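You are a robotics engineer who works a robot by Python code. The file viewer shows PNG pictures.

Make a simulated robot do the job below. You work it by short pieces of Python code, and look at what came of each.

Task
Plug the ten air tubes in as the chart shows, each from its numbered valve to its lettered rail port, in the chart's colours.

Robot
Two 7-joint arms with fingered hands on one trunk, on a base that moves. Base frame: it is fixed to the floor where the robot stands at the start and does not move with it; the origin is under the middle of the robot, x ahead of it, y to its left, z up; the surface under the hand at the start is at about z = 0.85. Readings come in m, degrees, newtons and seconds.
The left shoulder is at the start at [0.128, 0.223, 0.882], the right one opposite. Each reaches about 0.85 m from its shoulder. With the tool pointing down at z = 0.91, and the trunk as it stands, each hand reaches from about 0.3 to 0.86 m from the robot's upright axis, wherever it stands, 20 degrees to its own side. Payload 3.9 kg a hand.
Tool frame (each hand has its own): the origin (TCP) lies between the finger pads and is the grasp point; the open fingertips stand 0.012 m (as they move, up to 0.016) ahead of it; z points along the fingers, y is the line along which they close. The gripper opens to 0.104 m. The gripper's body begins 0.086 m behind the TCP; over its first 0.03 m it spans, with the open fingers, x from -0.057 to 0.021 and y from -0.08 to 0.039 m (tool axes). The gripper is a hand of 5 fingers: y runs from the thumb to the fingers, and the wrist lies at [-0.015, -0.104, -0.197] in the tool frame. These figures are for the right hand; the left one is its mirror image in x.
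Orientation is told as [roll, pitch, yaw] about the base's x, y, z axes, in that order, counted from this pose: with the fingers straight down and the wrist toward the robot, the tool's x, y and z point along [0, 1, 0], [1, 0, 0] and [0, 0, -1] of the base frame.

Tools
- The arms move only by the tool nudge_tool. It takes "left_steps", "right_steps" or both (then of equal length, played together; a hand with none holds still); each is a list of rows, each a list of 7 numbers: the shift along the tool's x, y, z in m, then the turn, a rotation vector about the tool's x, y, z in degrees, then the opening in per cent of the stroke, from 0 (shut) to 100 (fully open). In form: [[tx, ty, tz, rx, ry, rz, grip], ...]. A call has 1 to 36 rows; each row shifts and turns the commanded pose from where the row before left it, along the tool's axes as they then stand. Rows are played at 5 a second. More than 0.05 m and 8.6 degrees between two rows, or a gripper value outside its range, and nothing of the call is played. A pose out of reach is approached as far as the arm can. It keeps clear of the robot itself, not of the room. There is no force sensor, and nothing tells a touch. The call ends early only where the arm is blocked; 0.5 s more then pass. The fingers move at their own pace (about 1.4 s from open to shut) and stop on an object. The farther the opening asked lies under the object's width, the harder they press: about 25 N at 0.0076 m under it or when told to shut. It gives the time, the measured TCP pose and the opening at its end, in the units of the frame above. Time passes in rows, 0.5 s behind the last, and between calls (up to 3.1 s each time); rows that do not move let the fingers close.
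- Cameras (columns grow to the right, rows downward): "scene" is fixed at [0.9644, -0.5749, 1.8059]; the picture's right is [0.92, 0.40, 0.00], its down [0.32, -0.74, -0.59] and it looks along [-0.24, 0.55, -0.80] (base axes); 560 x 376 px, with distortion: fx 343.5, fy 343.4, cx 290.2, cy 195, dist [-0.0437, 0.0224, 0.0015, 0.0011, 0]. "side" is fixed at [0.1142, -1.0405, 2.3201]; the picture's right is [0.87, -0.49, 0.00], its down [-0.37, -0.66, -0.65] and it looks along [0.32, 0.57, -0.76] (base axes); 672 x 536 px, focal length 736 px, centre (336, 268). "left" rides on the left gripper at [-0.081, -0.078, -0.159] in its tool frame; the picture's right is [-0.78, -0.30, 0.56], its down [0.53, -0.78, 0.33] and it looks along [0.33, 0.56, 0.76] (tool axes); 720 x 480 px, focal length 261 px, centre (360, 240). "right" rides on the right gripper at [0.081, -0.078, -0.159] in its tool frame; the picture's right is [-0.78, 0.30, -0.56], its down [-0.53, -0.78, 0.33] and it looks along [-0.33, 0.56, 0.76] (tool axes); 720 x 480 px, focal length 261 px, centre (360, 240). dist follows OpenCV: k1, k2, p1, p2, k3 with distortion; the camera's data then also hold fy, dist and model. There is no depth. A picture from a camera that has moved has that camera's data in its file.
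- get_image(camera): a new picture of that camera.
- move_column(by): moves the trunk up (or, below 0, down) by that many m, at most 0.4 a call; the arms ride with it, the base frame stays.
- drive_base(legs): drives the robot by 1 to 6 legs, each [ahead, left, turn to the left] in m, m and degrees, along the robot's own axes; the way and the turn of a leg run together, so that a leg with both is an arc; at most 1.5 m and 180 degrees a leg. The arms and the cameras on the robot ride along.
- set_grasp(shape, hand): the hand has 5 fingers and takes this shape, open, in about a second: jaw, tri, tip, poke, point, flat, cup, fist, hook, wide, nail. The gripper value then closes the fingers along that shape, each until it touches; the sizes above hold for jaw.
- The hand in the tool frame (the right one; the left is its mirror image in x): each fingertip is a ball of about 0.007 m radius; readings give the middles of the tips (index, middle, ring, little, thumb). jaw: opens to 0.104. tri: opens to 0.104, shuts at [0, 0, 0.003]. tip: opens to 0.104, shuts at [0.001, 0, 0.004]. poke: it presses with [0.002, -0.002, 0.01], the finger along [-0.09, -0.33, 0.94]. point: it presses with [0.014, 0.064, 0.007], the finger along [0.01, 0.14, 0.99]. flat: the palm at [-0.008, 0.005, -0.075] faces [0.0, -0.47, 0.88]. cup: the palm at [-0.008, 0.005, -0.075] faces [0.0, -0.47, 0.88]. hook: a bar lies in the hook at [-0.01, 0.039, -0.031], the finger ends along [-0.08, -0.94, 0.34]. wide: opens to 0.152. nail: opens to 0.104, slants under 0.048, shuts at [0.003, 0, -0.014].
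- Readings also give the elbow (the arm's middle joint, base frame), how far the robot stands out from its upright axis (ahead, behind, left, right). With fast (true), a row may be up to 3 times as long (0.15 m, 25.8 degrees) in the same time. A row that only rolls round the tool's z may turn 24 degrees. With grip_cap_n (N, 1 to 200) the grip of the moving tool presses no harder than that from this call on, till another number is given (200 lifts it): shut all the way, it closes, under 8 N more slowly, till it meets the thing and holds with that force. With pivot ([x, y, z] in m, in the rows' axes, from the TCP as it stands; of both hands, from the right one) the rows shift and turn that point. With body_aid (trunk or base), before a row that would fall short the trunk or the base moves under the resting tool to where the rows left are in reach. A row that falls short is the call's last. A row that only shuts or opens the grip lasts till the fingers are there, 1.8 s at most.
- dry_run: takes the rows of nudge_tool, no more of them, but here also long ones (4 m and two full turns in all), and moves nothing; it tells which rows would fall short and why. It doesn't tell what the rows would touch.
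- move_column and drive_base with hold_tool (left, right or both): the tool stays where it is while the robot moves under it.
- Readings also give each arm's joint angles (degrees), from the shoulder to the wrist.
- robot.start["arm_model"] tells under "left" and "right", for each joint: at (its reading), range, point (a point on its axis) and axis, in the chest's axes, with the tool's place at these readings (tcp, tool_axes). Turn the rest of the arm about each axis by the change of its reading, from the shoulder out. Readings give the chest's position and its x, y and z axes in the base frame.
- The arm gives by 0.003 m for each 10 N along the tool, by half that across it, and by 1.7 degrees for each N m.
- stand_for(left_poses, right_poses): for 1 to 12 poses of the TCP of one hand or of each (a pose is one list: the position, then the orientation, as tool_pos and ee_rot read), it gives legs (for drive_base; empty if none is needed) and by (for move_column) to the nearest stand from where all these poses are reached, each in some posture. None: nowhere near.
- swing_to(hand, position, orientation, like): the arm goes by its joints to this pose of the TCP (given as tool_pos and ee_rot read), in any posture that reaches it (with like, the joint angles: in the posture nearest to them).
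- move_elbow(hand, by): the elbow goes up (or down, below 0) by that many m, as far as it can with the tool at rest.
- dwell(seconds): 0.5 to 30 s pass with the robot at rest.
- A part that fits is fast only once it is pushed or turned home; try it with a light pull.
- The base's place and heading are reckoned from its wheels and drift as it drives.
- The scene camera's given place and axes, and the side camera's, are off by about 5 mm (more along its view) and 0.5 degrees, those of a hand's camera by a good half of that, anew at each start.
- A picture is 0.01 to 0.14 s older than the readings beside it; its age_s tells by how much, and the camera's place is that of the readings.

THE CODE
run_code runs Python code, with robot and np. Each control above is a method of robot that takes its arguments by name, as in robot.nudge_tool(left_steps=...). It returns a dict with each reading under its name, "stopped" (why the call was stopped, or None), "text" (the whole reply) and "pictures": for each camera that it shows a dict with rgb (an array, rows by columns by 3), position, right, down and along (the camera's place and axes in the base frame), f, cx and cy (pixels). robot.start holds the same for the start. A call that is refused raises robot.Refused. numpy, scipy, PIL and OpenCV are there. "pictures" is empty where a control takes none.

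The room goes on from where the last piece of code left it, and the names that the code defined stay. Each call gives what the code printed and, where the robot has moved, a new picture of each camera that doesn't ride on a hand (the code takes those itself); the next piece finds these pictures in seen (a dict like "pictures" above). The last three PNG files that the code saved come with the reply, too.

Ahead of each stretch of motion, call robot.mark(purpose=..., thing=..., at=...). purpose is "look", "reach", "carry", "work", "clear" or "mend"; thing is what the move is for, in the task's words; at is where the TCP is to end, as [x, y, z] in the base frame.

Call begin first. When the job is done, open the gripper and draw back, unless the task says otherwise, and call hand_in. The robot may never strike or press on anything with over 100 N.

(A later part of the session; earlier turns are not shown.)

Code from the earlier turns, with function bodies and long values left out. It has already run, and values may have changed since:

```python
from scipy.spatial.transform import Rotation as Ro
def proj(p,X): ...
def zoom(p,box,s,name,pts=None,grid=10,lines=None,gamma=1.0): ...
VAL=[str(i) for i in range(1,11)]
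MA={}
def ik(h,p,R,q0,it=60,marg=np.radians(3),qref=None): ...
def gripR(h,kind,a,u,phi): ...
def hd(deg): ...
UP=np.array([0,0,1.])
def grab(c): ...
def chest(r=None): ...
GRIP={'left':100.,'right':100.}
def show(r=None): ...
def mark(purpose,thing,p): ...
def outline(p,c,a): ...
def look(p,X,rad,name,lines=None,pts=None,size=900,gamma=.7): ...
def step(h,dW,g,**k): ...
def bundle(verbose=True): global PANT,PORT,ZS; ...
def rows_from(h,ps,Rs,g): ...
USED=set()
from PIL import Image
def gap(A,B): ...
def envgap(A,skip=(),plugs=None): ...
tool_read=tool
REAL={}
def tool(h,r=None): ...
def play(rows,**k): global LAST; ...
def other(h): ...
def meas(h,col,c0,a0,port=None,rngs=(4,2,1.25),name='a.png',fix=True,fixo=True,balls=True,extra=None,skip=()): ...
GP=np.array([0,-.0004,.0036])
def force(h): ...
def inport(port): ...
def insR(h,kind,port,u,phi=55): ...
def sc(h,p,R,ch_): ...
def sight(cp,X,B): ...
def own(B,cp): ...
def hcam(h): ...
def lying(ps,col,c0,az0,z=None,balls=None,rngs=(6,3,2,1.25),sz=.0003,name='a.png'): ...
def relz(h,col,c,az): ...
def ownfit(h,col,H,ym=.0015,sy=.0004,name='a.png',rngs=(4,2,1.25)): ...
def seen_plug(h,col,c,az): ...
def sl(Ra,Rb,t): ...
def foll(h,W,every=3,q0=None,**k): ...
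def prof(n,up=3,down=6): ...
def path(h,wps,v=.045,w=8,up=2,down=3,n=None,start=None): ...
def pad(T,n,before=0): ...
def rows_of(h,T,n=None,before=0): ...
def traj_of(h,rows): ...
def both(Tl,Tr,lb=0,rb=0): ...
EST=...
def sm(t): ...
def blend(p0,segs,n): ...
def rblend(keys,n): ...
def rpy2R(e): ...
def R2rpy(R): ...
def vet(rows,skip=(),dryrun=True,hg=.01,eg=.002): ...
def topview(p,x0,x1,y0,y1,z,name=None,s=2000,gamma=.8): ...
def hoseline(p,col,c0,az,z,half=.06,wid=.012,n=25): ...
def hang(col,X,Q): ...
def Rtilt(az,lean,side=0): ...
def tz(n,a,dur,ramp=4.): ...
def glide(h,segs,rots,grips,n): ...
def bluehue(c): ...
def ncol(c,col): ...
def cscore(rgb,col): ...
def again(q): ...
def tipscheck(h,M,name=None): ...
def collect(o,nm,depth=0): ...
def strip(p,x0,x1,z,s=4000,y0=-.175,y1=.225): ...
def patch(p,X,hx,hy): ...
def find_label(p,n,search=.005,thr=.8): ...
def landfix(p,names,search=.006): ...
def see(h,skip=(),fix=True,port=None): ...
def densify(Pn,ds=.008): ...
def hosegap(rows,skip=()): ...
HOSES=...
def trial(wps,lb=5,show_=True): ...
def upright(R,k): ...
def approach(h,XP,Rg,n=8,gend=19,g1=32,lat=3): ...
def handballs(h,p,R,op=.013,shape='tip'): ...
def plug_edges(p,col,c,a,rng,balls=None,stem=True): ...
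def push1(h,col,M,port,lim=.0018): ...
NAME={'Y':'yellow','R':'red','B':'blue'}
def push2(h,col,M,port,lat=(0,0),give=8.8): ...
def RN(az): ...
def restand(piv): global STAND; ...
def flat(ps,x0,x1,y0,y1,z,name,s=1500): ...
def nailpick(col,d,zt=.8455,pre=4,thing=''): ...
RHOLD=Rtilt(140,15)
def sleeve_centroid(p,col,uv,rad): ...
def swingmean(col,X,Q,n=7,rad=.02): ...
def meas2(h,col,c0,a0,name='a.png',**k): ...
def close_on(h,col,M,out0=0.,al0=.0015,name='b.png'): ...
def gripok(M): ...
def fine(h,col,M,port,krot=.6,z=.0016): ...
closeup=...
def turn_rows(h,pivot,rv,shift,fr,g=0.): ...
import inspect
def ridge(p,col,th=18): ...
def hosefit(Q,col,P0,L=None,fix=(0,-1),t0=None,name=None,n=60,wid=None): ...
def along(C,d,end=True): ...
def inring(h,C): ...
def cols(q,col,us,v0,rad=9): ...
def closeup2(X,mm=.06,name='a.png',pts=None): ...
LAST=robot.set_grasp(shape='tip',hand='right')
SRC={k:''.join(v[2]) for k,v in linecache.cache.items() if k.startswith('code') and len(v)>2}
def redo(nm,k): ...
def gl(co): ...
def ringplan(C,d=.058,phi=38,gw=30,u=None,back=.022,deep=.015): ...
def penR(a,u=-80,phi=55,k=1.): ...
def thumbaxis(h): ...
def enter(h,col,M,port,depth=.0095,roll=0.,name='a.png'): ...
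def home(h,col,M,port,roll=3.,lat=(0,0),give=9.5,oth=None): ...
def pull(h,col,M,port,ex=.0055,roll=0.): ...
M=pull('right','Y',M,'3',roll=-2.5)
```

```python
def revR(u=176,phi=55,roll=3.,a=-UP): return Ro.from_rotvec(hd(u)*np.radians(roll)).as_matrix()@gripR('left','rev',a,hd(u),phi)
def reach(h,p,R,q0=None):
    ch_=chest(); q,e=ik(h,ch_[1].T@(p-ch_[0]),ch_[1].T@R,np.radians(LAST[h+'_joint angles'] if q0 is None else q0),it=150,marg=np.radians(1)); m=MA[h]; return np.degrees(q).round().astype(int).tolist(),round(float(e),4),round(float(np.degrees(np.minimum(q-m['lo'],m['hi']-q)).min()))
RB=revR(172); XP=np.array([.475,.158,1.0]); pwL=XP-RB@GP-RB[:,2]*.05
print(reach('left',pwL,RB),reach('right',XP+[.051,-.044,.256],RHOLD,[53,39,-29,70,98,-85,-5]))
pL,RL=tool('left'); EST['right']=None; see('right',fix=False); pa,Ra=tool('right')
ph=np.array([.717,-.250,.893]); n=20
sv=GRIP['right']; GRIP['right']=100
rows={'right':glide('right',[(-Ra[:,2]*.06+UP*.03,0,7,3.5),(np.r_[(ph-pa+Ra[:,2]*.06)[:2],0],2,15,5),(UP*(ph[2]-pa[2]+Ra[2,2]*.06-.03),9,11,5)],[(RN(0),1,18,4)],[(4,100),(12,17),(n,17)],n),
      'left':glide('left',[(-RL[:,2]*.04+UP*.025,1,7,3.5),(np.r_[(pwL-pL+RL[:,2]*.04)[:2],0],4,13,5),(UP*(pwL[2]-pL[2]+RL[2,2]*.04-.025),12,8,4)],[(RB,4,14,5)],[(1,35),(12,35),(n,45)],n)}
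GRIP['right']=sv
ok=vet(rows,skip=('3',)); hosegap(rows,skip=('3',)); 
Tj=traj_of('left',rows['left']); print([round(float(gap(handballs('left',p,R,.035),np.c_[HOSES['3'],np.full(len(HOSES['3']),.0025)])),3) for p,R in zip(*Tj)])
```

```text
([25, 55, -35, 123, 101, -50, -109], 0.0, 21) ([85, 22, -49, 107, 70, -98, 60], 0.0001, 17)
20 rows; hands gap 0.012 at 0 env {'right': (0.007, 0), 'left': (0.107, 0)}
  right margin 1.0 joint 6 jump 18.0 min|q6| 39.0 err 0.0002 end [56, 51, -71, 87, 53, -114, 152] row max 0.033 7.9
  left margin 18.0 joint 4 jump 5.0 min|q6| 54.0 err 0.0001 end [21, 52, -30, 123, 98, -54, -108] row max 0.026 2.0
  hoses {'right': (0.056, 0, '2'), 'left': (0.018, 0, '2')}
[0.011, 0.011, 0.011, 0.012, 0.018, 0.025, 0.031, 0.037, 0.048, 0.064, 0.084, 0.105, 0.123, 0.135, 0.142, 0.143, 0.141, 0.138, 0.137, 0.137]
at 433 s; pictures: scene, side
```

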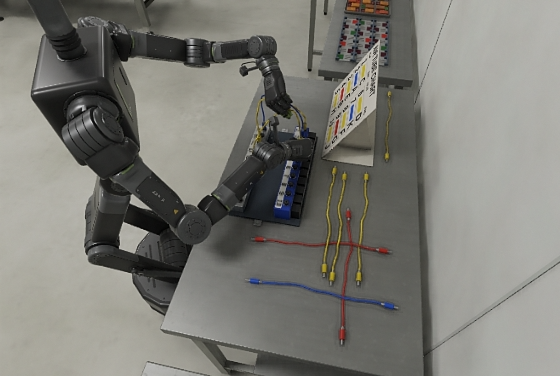

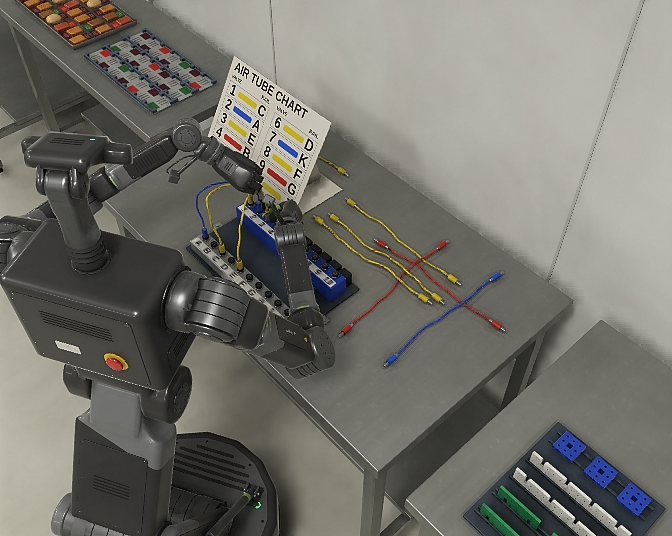

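```python
print(np.degrees(MA['right']['lo']).round(),np.degrees(MA['right']['hi']).round())
def coarse(h,poses):
    p,R=tool(h); r=[]
    for a,B in poses: r.append([*map(float,R.T@(a-p)),*map(float,np.degrees(Ro.from_matrix(R.T@B).as_rotvec())),0.]); p,R=a,B
    t=robot.dry_run(**{h+'_steps':r})['text']; print([l for l in t.split('\n') if 'fingertips' not in l])
for az in(0,12):
    Tj=traj_of('right',rows['right']); po=[(Tj[0][5],Tj[1][5]),(Tj[0][12],Tj[1][12]),(ph,RN(az)),(ph-UP*.047,RN(az)),(np.array([.50,-.27,.90]),RN(az+10)),(np.array([.5,-.25,1.2]),RN(90)),(XP+[.051,-.044,.256],RHOLD)]
    coarse('right',po)
```

```text
[ -66.  -23. -147.    2. -164. -115. -172.] [170. 147. 147. 144. 164. 115. 172.]
['right hand would fall short: row 5, 6, 7 (row 5: joint 6, 7 at its end (1 is at the shoulder); short by 0.074 m and 3.0 degrees; another posture of the arm reaches the last pose; with body_aid the robot looks for a place from which the rows are in reach)']
["right hand would fall short: row 6, 7 (row 6: the arm would meet the robot's body; short by 0.293 m and 67.0 degrees; another posture of the arm reaches the last pose; with body_aid the robot looks for a place from which the rows are in reach)"]
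at 433 s; pictures: scene, side
```

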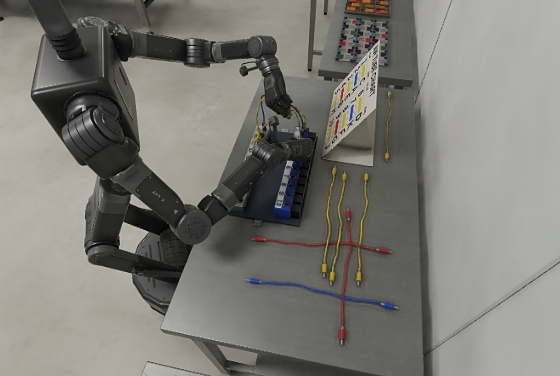

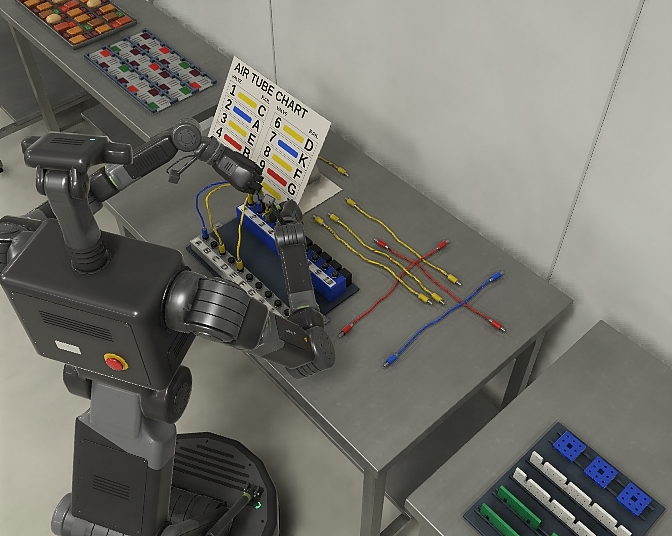

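```python
Tj=traj_of('right',rows['right']); pre=[(Tj[0][5],Tj[1][5]),(Tj[0][12],Tj[1][12]),(ph,RN(10)),(ph-UP*.047,RN(10))]
A_=np.array
for alt in ([(A_([.62,-.26,.885]),RN(35)),(A_([.52,-.27,.92]),RN(75)),(A_([.55,-.25,1.05]),Rtilt(115,15)),(A_([.60,-.15,1.22]),Rtilt(135,20)),(XP+[.051,-.044,.256],RHOLD)],
            [(A_([.62,-.26,.885]),RN(45)),(A_([.52,-.27,.92]),Rtilt(95,10)),(A_([.55,-.25,1.05]),Rtilt(125,25)),(A_([.58,-.15,1.22]),Rtilt(140,30)),(A_([.54,-.02,1.25]),Rtilt(140,25)),(XP+[.051,-.044,.256],Rtilt(145,25))]):
    coarse('right',pre+alt)
    q0=LAST['right_joint angles']
    for p_,R_ in pre+alt:
        r_=reach('right',p_,R_,q0); q0=r_[0]; print('  ',p_.round(2),r_)
```

```text
['right hand would fall short: row 6, 7, 8, 9 (row 6: joint 4 at its end (1 is at the shoulder); short by 0.025 m and 9.0 degrees; another posture of the arm reaches the last pose; with body_aid the robot looks for a place from which the rows are in reach)']
   [0.7  0.02 1.  ] ([22, 25, -19, 113, 17, -76, 87], 0.0, 31)
   [ 0.71 -0.2   0.97] ([34, 52, -35, 112, 32, -114, 129], 0.0, 1)
   [ 0.72 -0.25  0.89] ([50, 52, -65, 92, 45, -113, 143], 0.0, 2)
   [ 0.72 -0.25  0.85] ([47, 49, -67, 86, 42, -108, 143], 0.0, 7)
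   [ 0.62 -0.26  0.88] ([42, 63, -72, 121, 36, -108, 140], 0.0, 7)
   [ 0.52 -0.27  0.92] ([-9, 67, -29, 143, 11, -97, 102], 0.0288, 1)
   [ 0.55 -0.25  1.05] ([15, 126, -48, 143, 42, -12, 88], 0.013, 1)
   [ 0.6  -0.15  1.22] ([3, 144, -11, 123, -3, 29, 155], 0.0, 3)
   [0.53 0.11 1.26] ([-28, 146, 34, 115, -9, 15, 171], 0.0993, 1)
['right hand would fall short: row 6, 7, 8, 9, 10 (row 6: joint 4 at its end (1 is at the shoulder); short by 0.031 m and 14.0 degrees; another posture of the arm reaches the last pose; with body_aid the robot looks for a place from which the rows are in reach)']
   [0.7  0.02 1.  ] ([22, 25, -19, 113, 17, -76, 87], 0.0, 31)
   [ 0.71 -0.2   0.97] ([34, 52, -35, 112, 32, -114, 129], 0.0, 1)
   [ 0.72 -0.25  0.89] ([50, 52, -65, 92, 45, -113, 143], 0.0, 2)
   [ 0.72 -0.25  0.85] ([47, 49, -67, 86, 42, -108, 143], 0.0, 7)
   [ 0.62 -0.26  0.88] ([42, 66, -74, 124, 32, -103, 133], 0.0002, 12)
   [ 0.52 -0.27  0.92] ([12, 98, -68, 143, -5, -51, 122], 0.0193, 1)
   [ 0.55 -0.25  1.05] ([15, 126, -52, 137, 5, 7, 118], 0.0, 7)
   [ 0.58 -0.15  1.22] ([2, 144, -15, 121, 16, 38, 137], 0.0, 3)
   [ 0.54 -0.02  1.25] ([-9, 146, 15, 123, -3, 24, 171], 0.0137, 1)
   [0.53 0.11 1.26] ([-32, 146, 38, 112, -6, 19, 171], 0.0643, 1)
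at 433 s; pictures: scene, side
```

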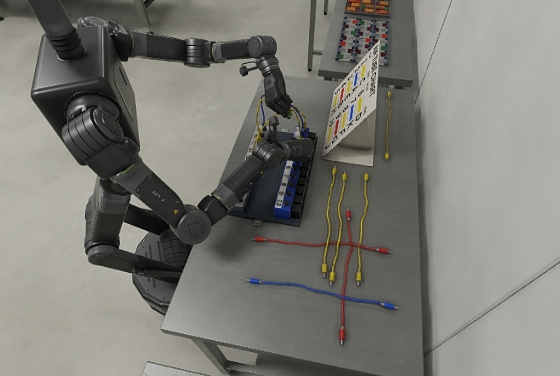

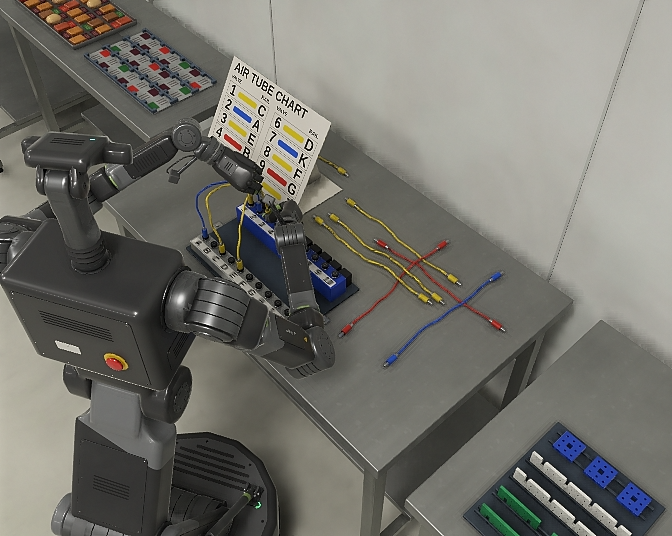

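```python
qs,qd=grab('scene'),grab('side'); c0=A_([.923,-.229,.857])
ims=[look(q,c0,r_,None,size=800,pts=proj(q,np.array([c0,[1.015,-.222,.857],[.627,-.255,.857]]))).resize((800,800)) for q,r_ in((qs,70),(qd,85))]
W_=Image.new('RGB',(1600,800)); [W_.paste(i,(800*j,0)) for j,i in enumerate(ims)]; W_.save('a.png')
ph=A_([.923,-.229,.897]); pa,Ra=tool('right')
seq=[(pa-Ra[:,2]*.06+UP*.03,Ra),(A_([.82,-.1,.99]),Rtilt(150,20)),(ph,RN(184)),(ph-UP*.047,RN(184)),(A_([.99,-.225,.95]),RN(180)),(A_([1.01,-.22,1.10]),Rtilt(170,8)),(A_([.93,-.2,1.22]),Rtilt(155,15)),(A_([.62,-.12,1.26]),RHOLD),(A_([.535,-.02,1.256]),RHOLD),(XP+[.051,-.044,.256],RHOLD)]
coarse('right',seq); q0=LAST['right_joint angles']
for p_,R_ in seq:
    r_=reach('right',p_,R_,q0); q0=r_[0]; print('  ',p_.round(2),r_)
print(MA['right']['pt'][1],chest()[0]+chest()[1]@MA['right']['pt'][1])
```

```text
['right hand would fall short: row 3, 4, 5, 6, 7, 8 (row 3: the arm is stretched; short by 0.101 m and 21.0 degrees; another posture of the arm reaches the last pose; with body_aid the robot looks for a place from which the rows are in reach)']
   [0.7  0.07 1.  ] ([24, 31, -26, 103, 36, -47, 72], 0.0, 41)
   [ 0.82 -0.1   0.99] ([58, 44, -42, 56, 91, -72, -27], 0.0001, 43)
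   [ 0.92 -0.23  0.9 ] ([61, 38, -26, 26, 76, -86, -93], 0.0655, 24)
   [ 0.92 -0.23  0.85] ([55, 35, -19, 26, 70, -84, -96], 0.0789, 24)
   [ 0.99 -0.22  0.95] ([66, 36, -15, 26, 60, -90, -90], 0.1105, 24)
   [ 1.01 -0.22  1.1 ] ([80, 37, -14, 26, 52, -101, -73], 0.1288, 14)
   [ 0.93 -0.2   1.22] ([91, 36, -14, 26, 52, -105, -47], 0.0563, 10)
   [ 0.62 -0.12  1.26] ([63, 45, -9, 114, 82, -114, 33], 0.0, 1)
   [ 0.54 -0.02  1.26] ([71, 32, -24, 123, 77, -114, 55], 0.0, 1)
   [0.53 0.11 1.26] ([78, 15, -40, 107, 62, -107, 56], 0.0, 8)
[ 0.0367 -0.2233 -0.0004] [ 0.2732 -0.2879  1.2673]
at 433 s; pictures: scene, side, a.png
```

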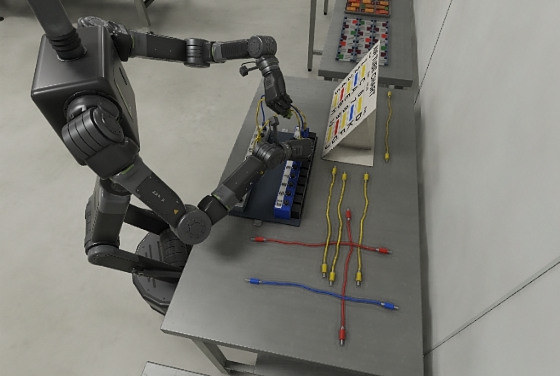

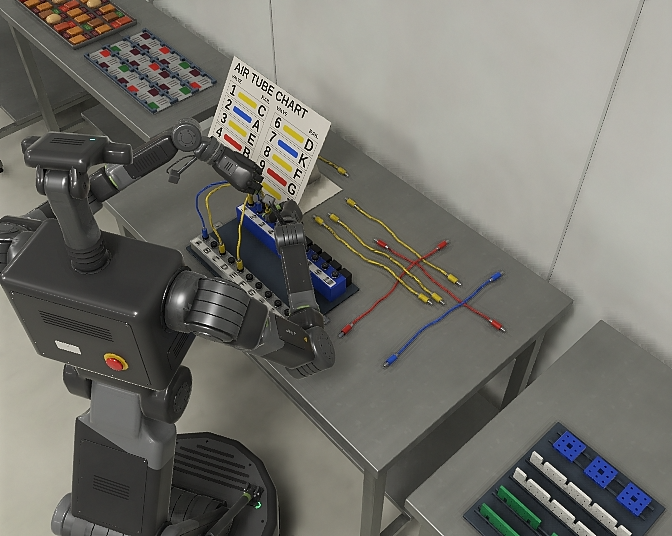

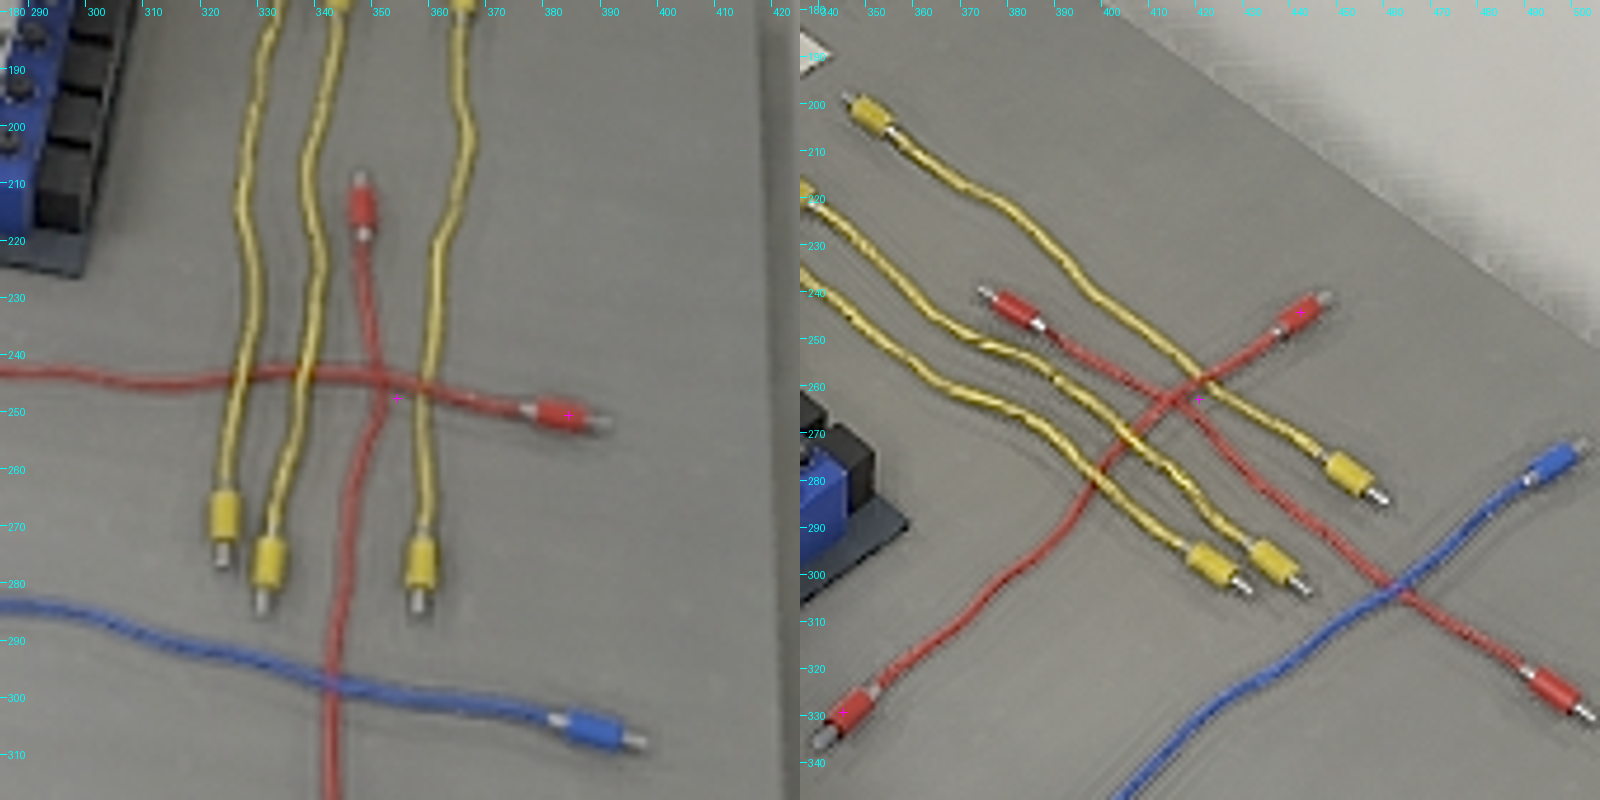

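```python
ph=A_([.717,-.250,.893])
pre=[(Tj[0][5],Tj[1][5]),(Tj[0][12],Tj[1][12]),(ph,RN(10)),(ph-UP*.047,RN(10))]
for alt in ([(A_([.62,-.255,.885]),RN(14)),(A_([.53,-.26,.905]),RN(25)),(A_([.58,-.255,.98]),RN(55)),(A_([.64,-.24,1.08]),Rtilt(100,10)),(A_([.65,-.2,1.19]),Rtilt(135,22)),(A_([.60,-.10,1.25]),Rtilt(140,22)),(A_([.535,-.01,1.256]),Rtilt(140,20)),(XP+[.051,-.044,.256],Rtilt(140,20))],):
    coarse('right',pre+alt)
    q0=LAST['right_joint angles']
    for p_,R_ in pre+alt:
        r_=reach('right',p_,R_,q0); q0=r_[0]; print('  ',p_.round(2),r_)
print(robot.dry_run(right_steps=[[0,0,-.01,0,0,0,0]])['text'])
```

```text
['every row is in reach']
   [0.7  0.02 1.  ] ([22, 25, -19, 113, 17, -76, 87], 0.0, 31)
   [ 0.71 -0.2   0.97] ([34, 52, -35, 112, 32, -114, 129], 0.0, 1)
   [ 0.72 -0.25  0.89] ([50, 52, -65, 92, 45, -113, 143], 0.0, 2)
   [ 0.72 -0.25  0.85] ([47, 49, -67, 86, 42, -108, 143], 0.0, 7)
   [ 0.62 -0.26  0.88] ([49, 58, -76, 113, 50, -114, 159], 0.0, 1)
   [ 0.53 -0.26  0.9 ] ([60, 62, -96, 134, 51, -114, 171], 0.0003, 1)
   [ 0.58 -0.26  0.98] ([75, 74, -97, 142, 44, -107, 133], 0.0001, 2)
   [ 0.64 -0.24  1.08] ([88, 97, -87, 136, 61, -65, 69], 0.0, 8)
   [ 0.65 -0.2   1.19] ([96, 89, -77, 113, 110, -67, 17], 0.0, 31)
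   [ 0.6  -0.1   1.25] ([102, 73, -72, 116, 106, -72, 35], 0.0, 28)
   [ 0.54 -0.01  1.26] ([106, 56, -74, 122, 96, -72, 57], 0.0, 22)
   [0.53 0.11 1.26] ([106, 34, -78, 108, 87, -70, 65], 0.0, 36)
every row is in reach
right fingertips at the last pose, as now bent (base frame): [[0.663, 0.264, 0.947], [0.673, 0.207, 0.975], [0.677, 0.192, 0.964], [0.68, 0.182, 0.957], [0.643, 0.255, 0.947]]
at 433 s; pictures: scene, side
```

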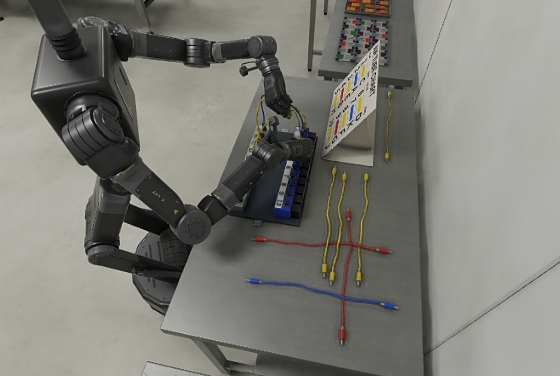

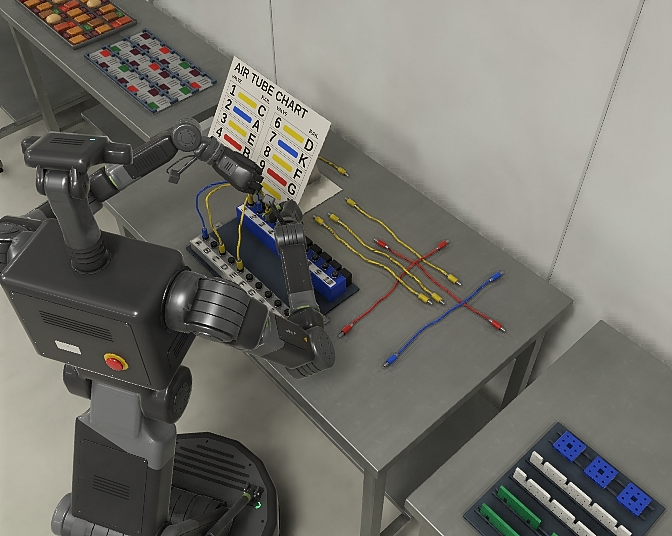

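```python
def leave(ph,Rh,pwL,RLw,n=20,skip=(),lup=.025,go=True,thing=''):
    """both hands leave a finished tube: right to hover over the next hose, left to its waiting place"""
    pL,RL=tool('left'); pa,Ra=tool('right')
    rows={'right':glide('right',[(-Ra[:,2]*.06+UP*.03,0,7,3.5),(np.r_[(ph-pa+Ra[:,2]*.06)[:2],0],2,n-5,5),(UP*(ph[2]-pa[2]+Ra[2,2]*.06-.03),n-11,11,5)],[(Rh,1,n-2,4)],[(3,100),(12,17),(n,17)],n),
      'left':glide('left',[(-RL[:,2]*.04+UP*lup,1,7,3.5),(np.r_[(pwL-pL+RL[:,2]*.04)[:2],0],4,n-7,5),(UP*(pwL[2]-pL[2]+RL[2,2]*.04-lup),n-8,8,4)],[(RLw,4,n-6,5)],[(1,35),(12,35),(n,45)],n)}
    ok=vet(rows,skip=skip); hg=hosegap(rows,skip=skip)
    if ok and hg>.004 and go:
        mark('reach',thing,ph); play(rows); EST['right']=EST['left']=None; show()
    return rows,ok
mark('clear','yellow tube in valve 3',tool('right')[0])
LAST=robot.set_grasp(shape='nail',hand='right'); GRIP['right']=100; EST['right']=None; EST['left']=None
rows,ok=leave(ph,RN(10),pwL,RB,skip=('3',),thing='red tube')
q=grab('right'); look(q,ph-UP*.04,130,'a.png',size=900,pts=proj(q,A_([[.717,-.25,.8525]]))); print(hoseline(q,'R',A_([.717,-.25]),10,.8525,half=.04,wid=.02,n=9).round(4))
```

```text
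20 rows; hands gap 0.012 at 0 env {'right': (0.01, 0), 'left': (0.107, 0)}
  right margin 1.0 joint 6 jump 14.0 min|q6| 39.0 err 0.0002 end [50, 51, -64, 91, 44, -114, 142] row max 0.033 7.3
  left margin 18.0 joint 4 jump 5.0 min|q6| 54.0 err 0.0001 end [21, 52, -30, 123, 98, -54, -108] row max 0.026 2.0
  hoses {'right': (0.057, 0, '2'), 'left': (0.019, 0, '2')}
left: p [0.4327 0.164  1.0316] open 0.0432 q [21.6, 52.0, -30.7, 123.9, 98.1, -53.2, -107.8] elbow [0.01  0.365 1.081]
right: p [ 0.7147 -0.251   0.8932] open 0.0173 q [48.1, 51.2, -62.2, 92.4, 43.0, -114.7, 141.7] elbow [ 0.542 -0.416  1.13 ]
t 439.6 stopped None chest z 1.2683
[[-0.02    0.0025  0.005 ]
 [-0.01    0.0009  0.005 ]
 [ 0.      0.0002  0.005 ]
 [ 0.01    0.0005  0.005 ]
 [ 0.02    0.0012  0.0046]
 [ 0.03    0.0006  0.005 ]
 [ 0.04   -0.0016  0.005 ]]
at 440 s; pictures: scene, side, a.png
```

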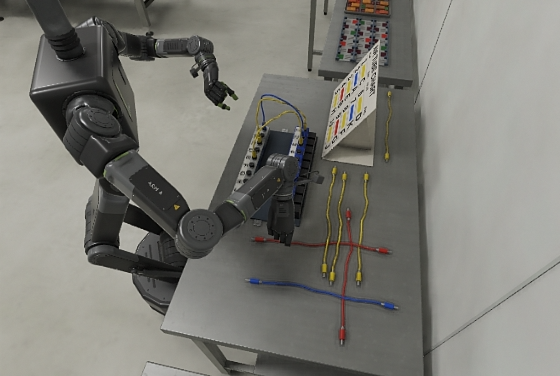

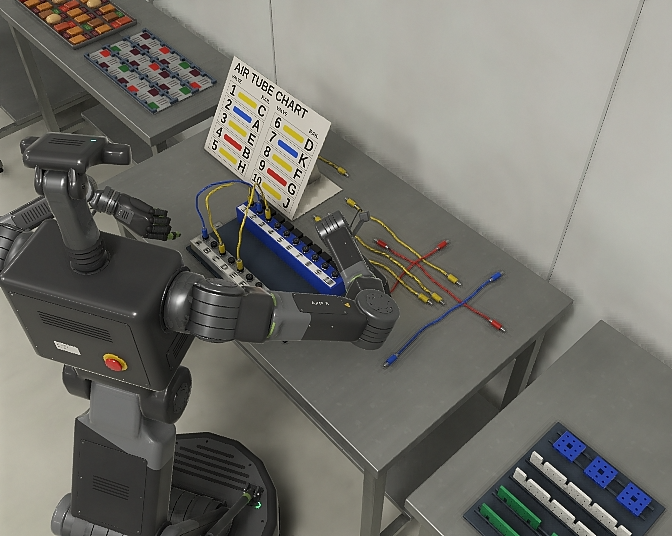

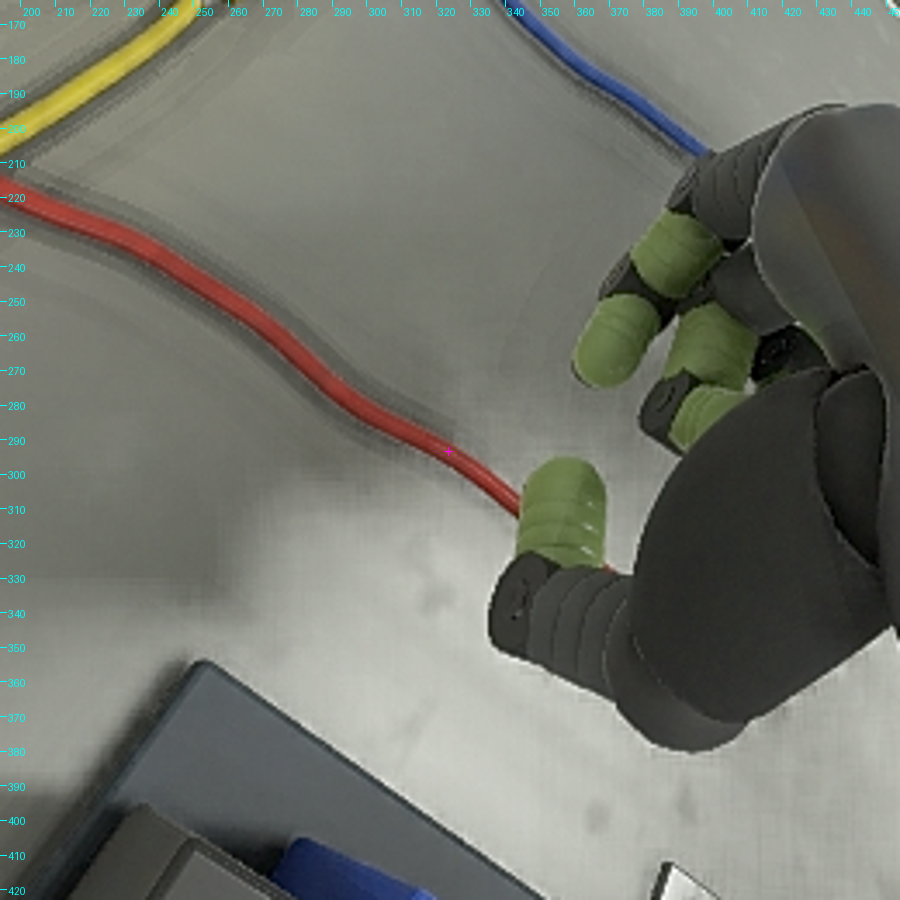

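```python
def naild(hose_xy):
    pt,Rt=tool('right'); f=np.array(LAST['right_fingertips']); ym=((f[0,1]-.0069)+(f[4,1]+.0079))/2; m=pt+Rt@[.003,ym,0]; print('tips',f[[0,4]].tolist(),'mid',m.round(4)); return np.array(hose_xy)-m[:2]
d=naild(A_([.717,-.25])+hd(100)[:2]*.0004); print(d)
q=nailpick('R',d,thing='red tube')
```

```text
tips [[0.0032, 0.0161, -0.0147], [0.0014, -0.0172, -0.0154]] mid [ 0.7176 -0.2504  0.8932]
[-0.0007  0.0008]
left: p [0.4327 0.164  1.0315] open 0.0432 q [21.6, 52.0, -30.7, 123.9, 98.1, -53.2, -107.8] elbow [0.01  0.365 1.081]
right: p [ 0.7136 -0.2493  0.877 ] open 0.0 q [46.2, 50.1, -61.7, 90.8, 41.3, -113.2, 141.5] elbow [ 0.536 -0.415  1.122]
t 444.4 stopped None chest z 1.2683
[[ 0.0053  0.0027 -0.0138]
 [ 0.0019 -0.0065 -0.0158]]
at 444 s; pictures: scene, side, a.png
```

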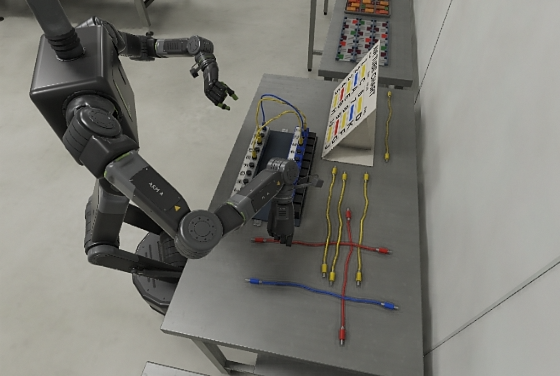

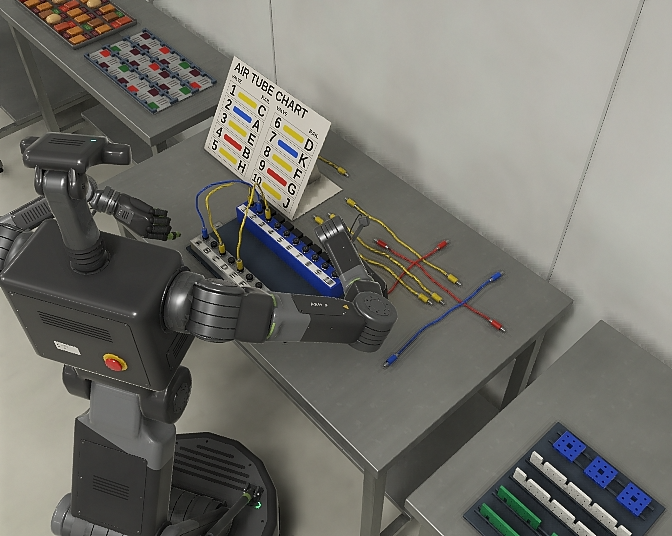

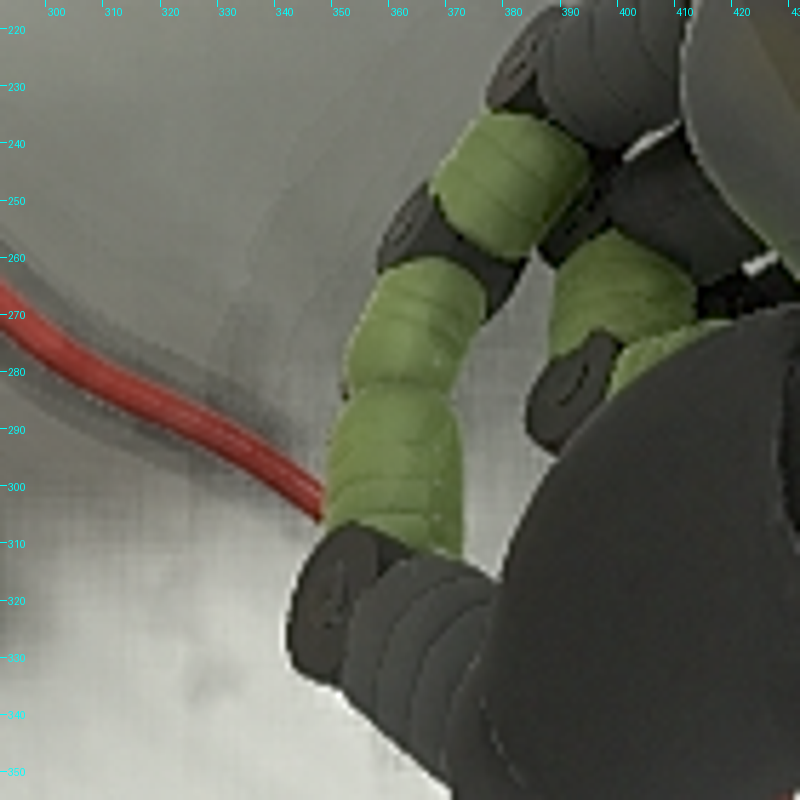

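```python
q2=see('right',fix=False); print(q2['n'],q2['shift'],q2['e'],list(q2['ob']))
Image.fromarray(q2['rgb']).resize((1440,960),Image.LANCZOS).save('a.png')
for z in(.850,.8525,.855): print(z,hoseline(q,'R',A_([.717,-.25]),10,z,half=.08,wid=.02,n=9).round(4)[:,:2].tolist())
print(REAL['right'][0]-tool_read('right')[0])
print([k for k,s_ in SRC.items() if 'nailpick(' in s_]); 
for k,s_ in SRC.items():
    if 'nailpick(' in s_ and int(k[4:])<200: print(k,s_)
```

```text
0 [0. 0. 0.] 0 []
0.85 [[0.0, 0.0005], [0.02, 0.0021], [0.04, -0.0004], [0.06, -0.0042], [0.08, -0.0055]]
0.8525 [[0.0, 0.0017], [0.02, 0.0031], [0.04, 0.0008], [0.06, -0.0031], [0.08, -0.0044]]
0.855 [[0.0, 0.0027], [0.02, 0.0041], [0.04, 0.002], [0.06, -0.0019], [0.08, -0.0032]]
[-0.0023  0.0015  0.0009]
['code176']
code176 def nailpick(col,d,zt=.8455,pre=4,thing=''):
    pt,Rt=tool('right'); dz=zt-pt[2]; n=pre+4
    fr=np.r_[np.linspace(0,max(0,(pt[2]-.878)/-dz),pre+1)[1:]]; f0=fr[-1] if pre else 0; fr=np.r_[fr,f0+(1-f0)*np.array([.38,.72,.92,1])]
    ps=pt+np.outer(np.minimum(1,(np.arange(n)+1)/max(2,pre)),np.r_[d,0])+np.outer(fr,[0,0,dz])
    r=rows_from('right',ps,[Rt]*n,17.); g=[0,0,0,0,0,0]
    up_=step('right',(0,0,.008),0)
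    mark('reach',thing,ps[-1]); play({'right':r+[g+[17.],g+[0.]]+[up_]*4},grip_cap_n=5); show(); f=np.array(LAST['right_fingertips'])[[0,4]]; print(f)
    q=grab('right'); pt,Rt=tool_read('right'); look(q,pt+Rt@[0,0,-.012],70,'a.png',size=800,gamma=.7); return q
qr_=nailpick('Y',np.array([-.0028,0]),thing='yellow tube for valve 3 to E')
at 444 s; pictures: a.png
```

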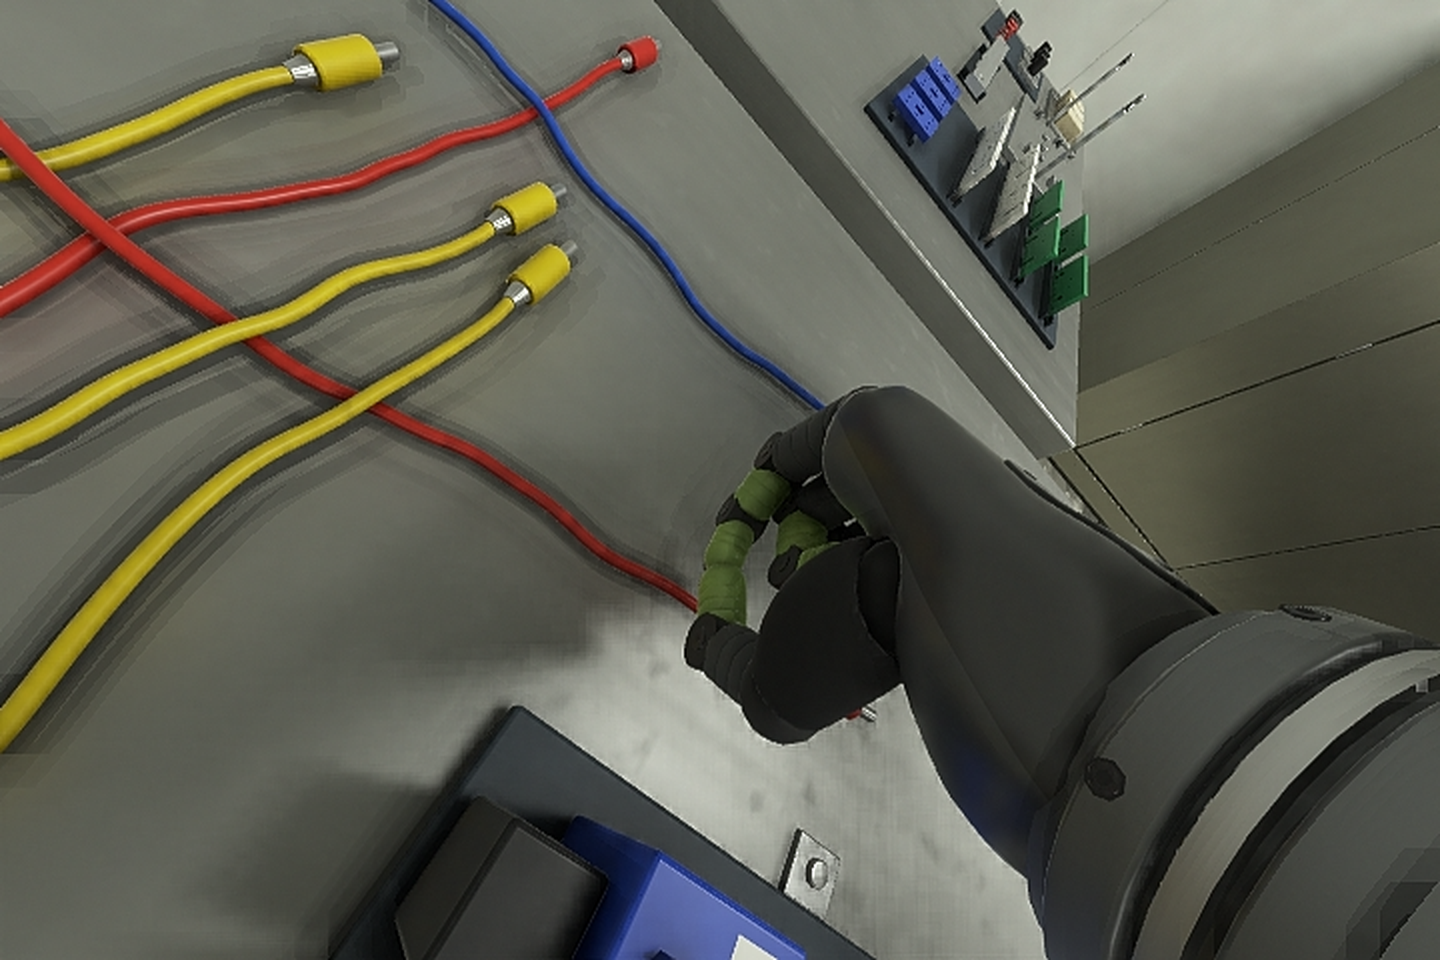

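```python
def naildown(d,zt=.8425,g=17.,thing='',purpose='reach'):
    h='right'; pt,Rt=tool(h); dz=zt-pt[2]; pre=4 if pt[2]>.885 else 0; n=pre+4
    fr=np.linspace(0,max(0,(pt[2]-.875)/-dz),pre+1)[1:]; f0=fr[-1] if pre else 0; fr=np.r_[fr,f0+(1-f0)*np.array([.38,.72,.92,1])]
    ps=pt+np.outer(np.minimum(1,(np.arange(n)+1)/max(2,pre)),np.r_[d,0])+np.outer(fr,[0,0,dz])
    mark(purpose,thing,ps[-1]); r=rows_from(h,ps,[Rt]*n,g)
    play({h:([[0,0,0,0,0,0,g]] if GRIP[h]!=g else [])+r},grip_cap_n=5)
    p,R=tool_read(h); print('give',((p-ps[-1])*1e3).round(1),'tips',np.array(LAST['right_fingertips'])[[0,4]].tolist())
    q=grab(h); look(q,p+R@[0,0,-.012],50,'a.png',size=800,gamma=.7); return q
EST['right']=None
q=naildown(hd(100)[:2]*-.0005,thing='red tube',purpose='mend')
print(hoseline(q,'R',A_([.717,-.25]),10,.8525,half=.04,wid=.02,n=9).round(4)[:,:2].tolist())
```

```text
give [ 0.5 -1.   1.6] tips [[0.0029, 0.0158, -0.014], [0.0016, -0.017, -0.0148]]
[[-0.02, 0.0028], [-0.01, 0.0016], [0.0, 0.0012], [0.01, 0.0015], [0.02, 0.0027], [0.03, 0.0022], [0.04, 0.0002]]
at 446 s; pictures: scene, side, a.png
```

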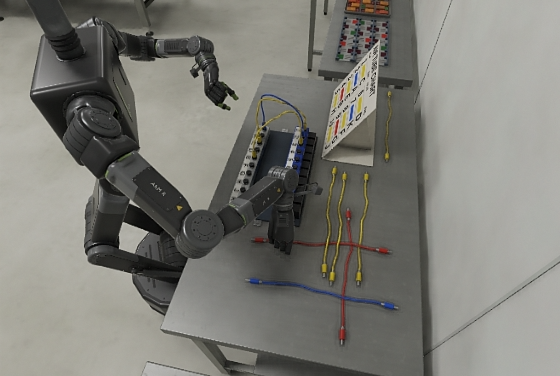

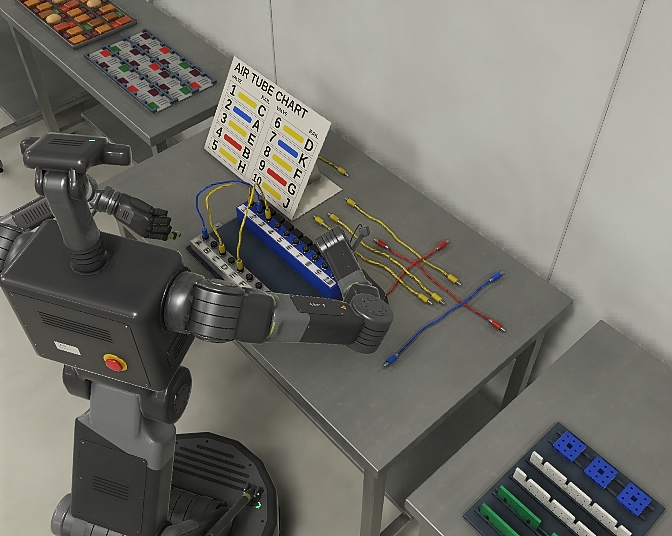

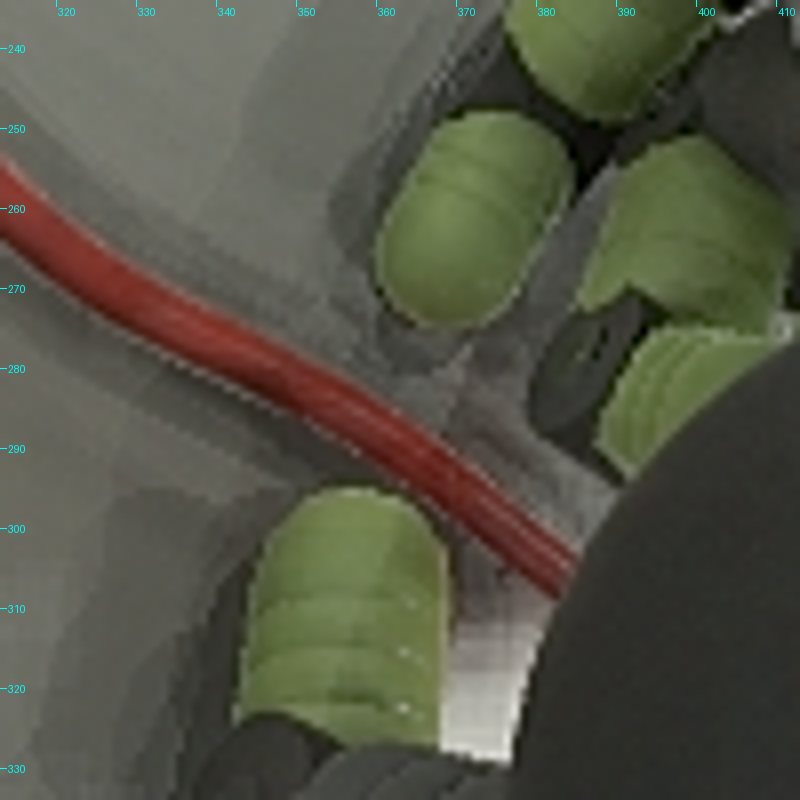

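```python
p0=tool_read('right')[0]; play({'right':[step('right',(0,0,-.002),17.)]}); p,R=tool_read('right'); print('moved',((p-p0)*1e3).round(1),'give',((p-tool('right')[0])*1e3).round(1),p,np.array(LAST['right_fingertips'])[[0,4]].tolist())
q=grab('right'); look(q,p+R@[0,0,-.012],50,'a.png',size=800,gamma=.7)
```

```text
moved [ 0.3  0.  -0.5] give [ 0.8 -0.9  3.1] [ 0.7145 -0.2507  0.8436] [[0.0029, 0.0158, -0.014], [0.0016, -0.017, -0.0148]]
at 447 s; pictures: scene, side, a.png
```

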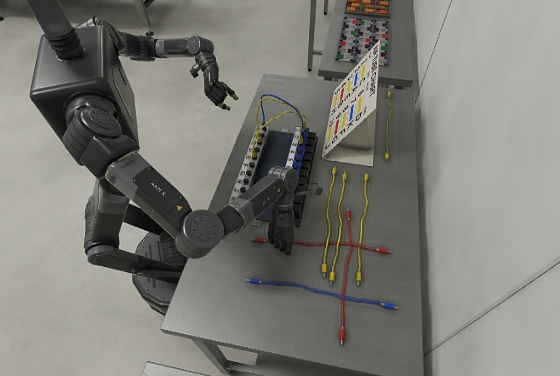

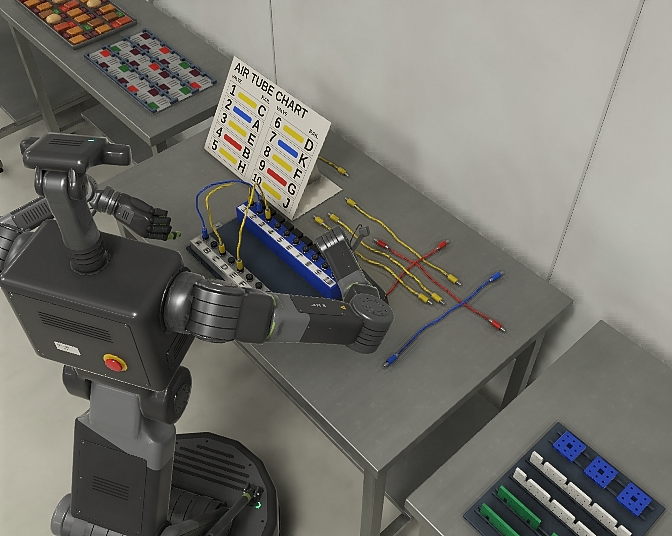

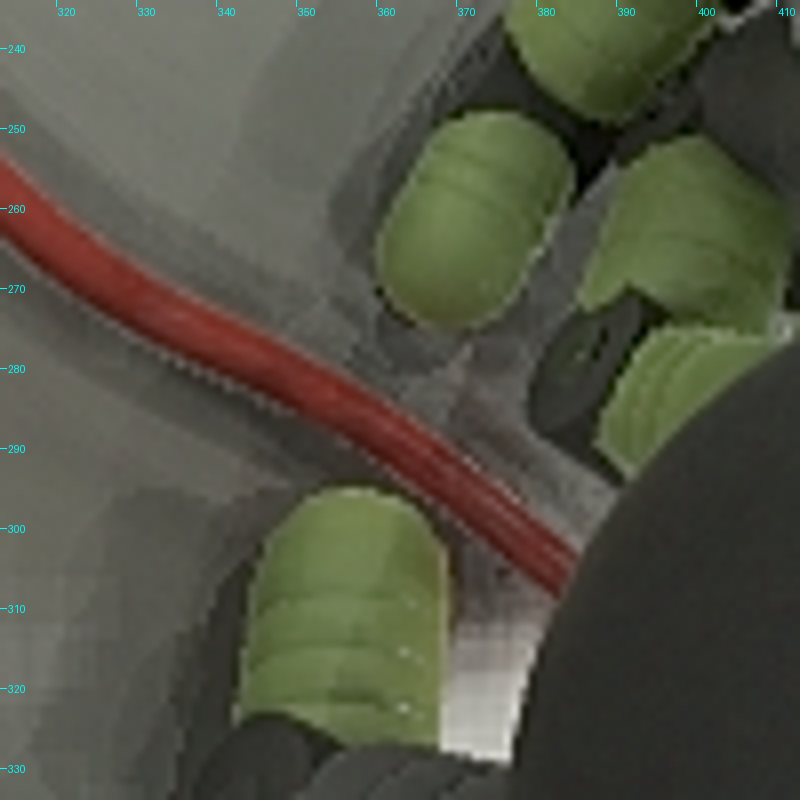

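```python
def nailshut(ease=0.,thing=''):
    g=[0,0,0,0,0,0]; up_=step('right',(0,0,.008),0)
    play({'right':([step('right',(0,0,ease),17.)] if ease else [])+[g+[0.]]+[up_]*4},grip_cap_n=5); show(); print(np.array(LAST['right_fingertips'])[[0,4]])
    q=grab('right'); pt,Rt=tool_read('right'); look(q,pt+Rt@[0,0,-.012],70,'a.png',size=800,gamma=.7); return q
q=nailshut(.0015)
```

```text
left: p [0.433  0.1642 1.032 ] open 0.0432 q [21.9, 51.9, -30.7, 123.8, 98.1, -53.3, -107.6] elbow [0.01  0.366 1.08 ]
right: p [ 0.7139 -0.2497  0.8747] open 0.0 q [46.7, 50.3, -62.8, 90.4, 41.8, -112.4, 141.8] elbow [ 0.538 -0.414  1.122]
t 448.4 stopped None chest z 1.2702
[[ 0.0043  0.0037 -0.0148]
 [ 0.0029 -0.0071 -0.0142]]
at 448 s; pictures: scene, side, a.png
```

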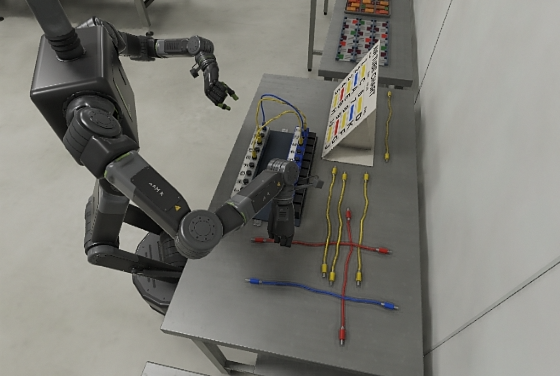

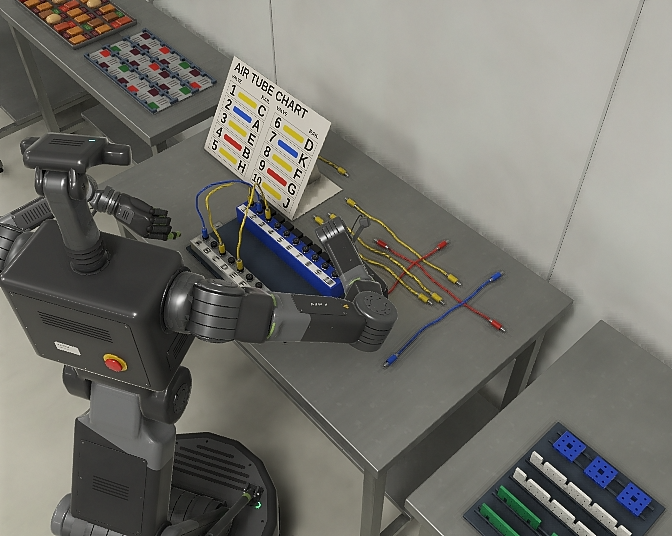

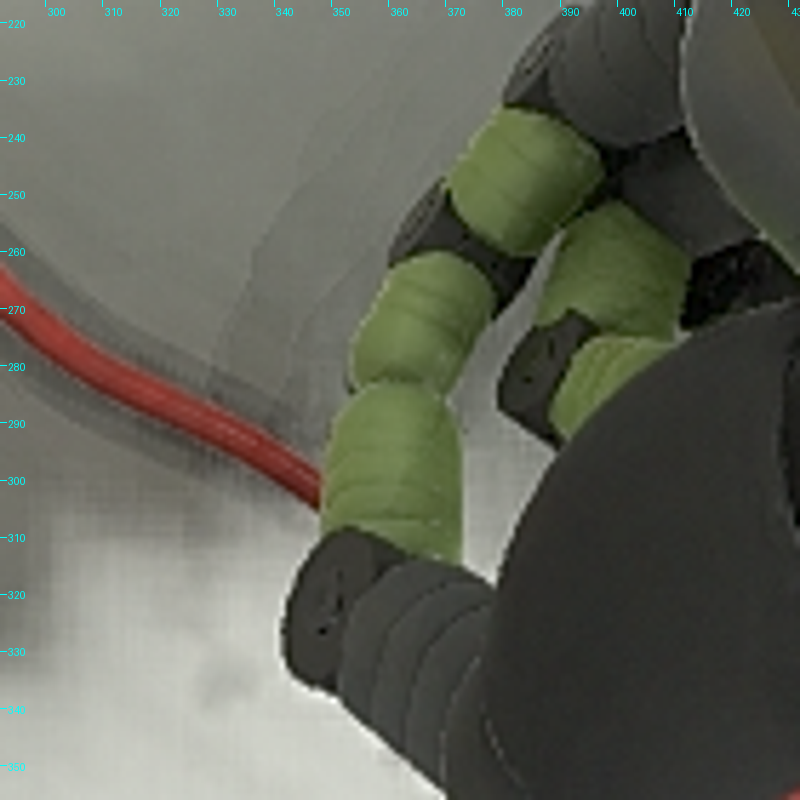

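```python
q=grab('right'); qs2=grab('scene')
zoom(q,(400,330,460,380),14,'a.png',gamma=.7,lines=outline(q,A_([.628,-.257,.857]),-hd(0)))
look(qs2,A_([.64,-.257,.857]),25,'b.png',lines=outline(qs2,A_([.628,-.257,.857]),-hd(0)))
look(qd,A_([.64,-.257,.857]),30,'c.png',lines=outline(qd,A_([.628,-.257,.857]),-hd(0)))
```

```text
at 448 s; pictures: a.png, b.png, c.png
```

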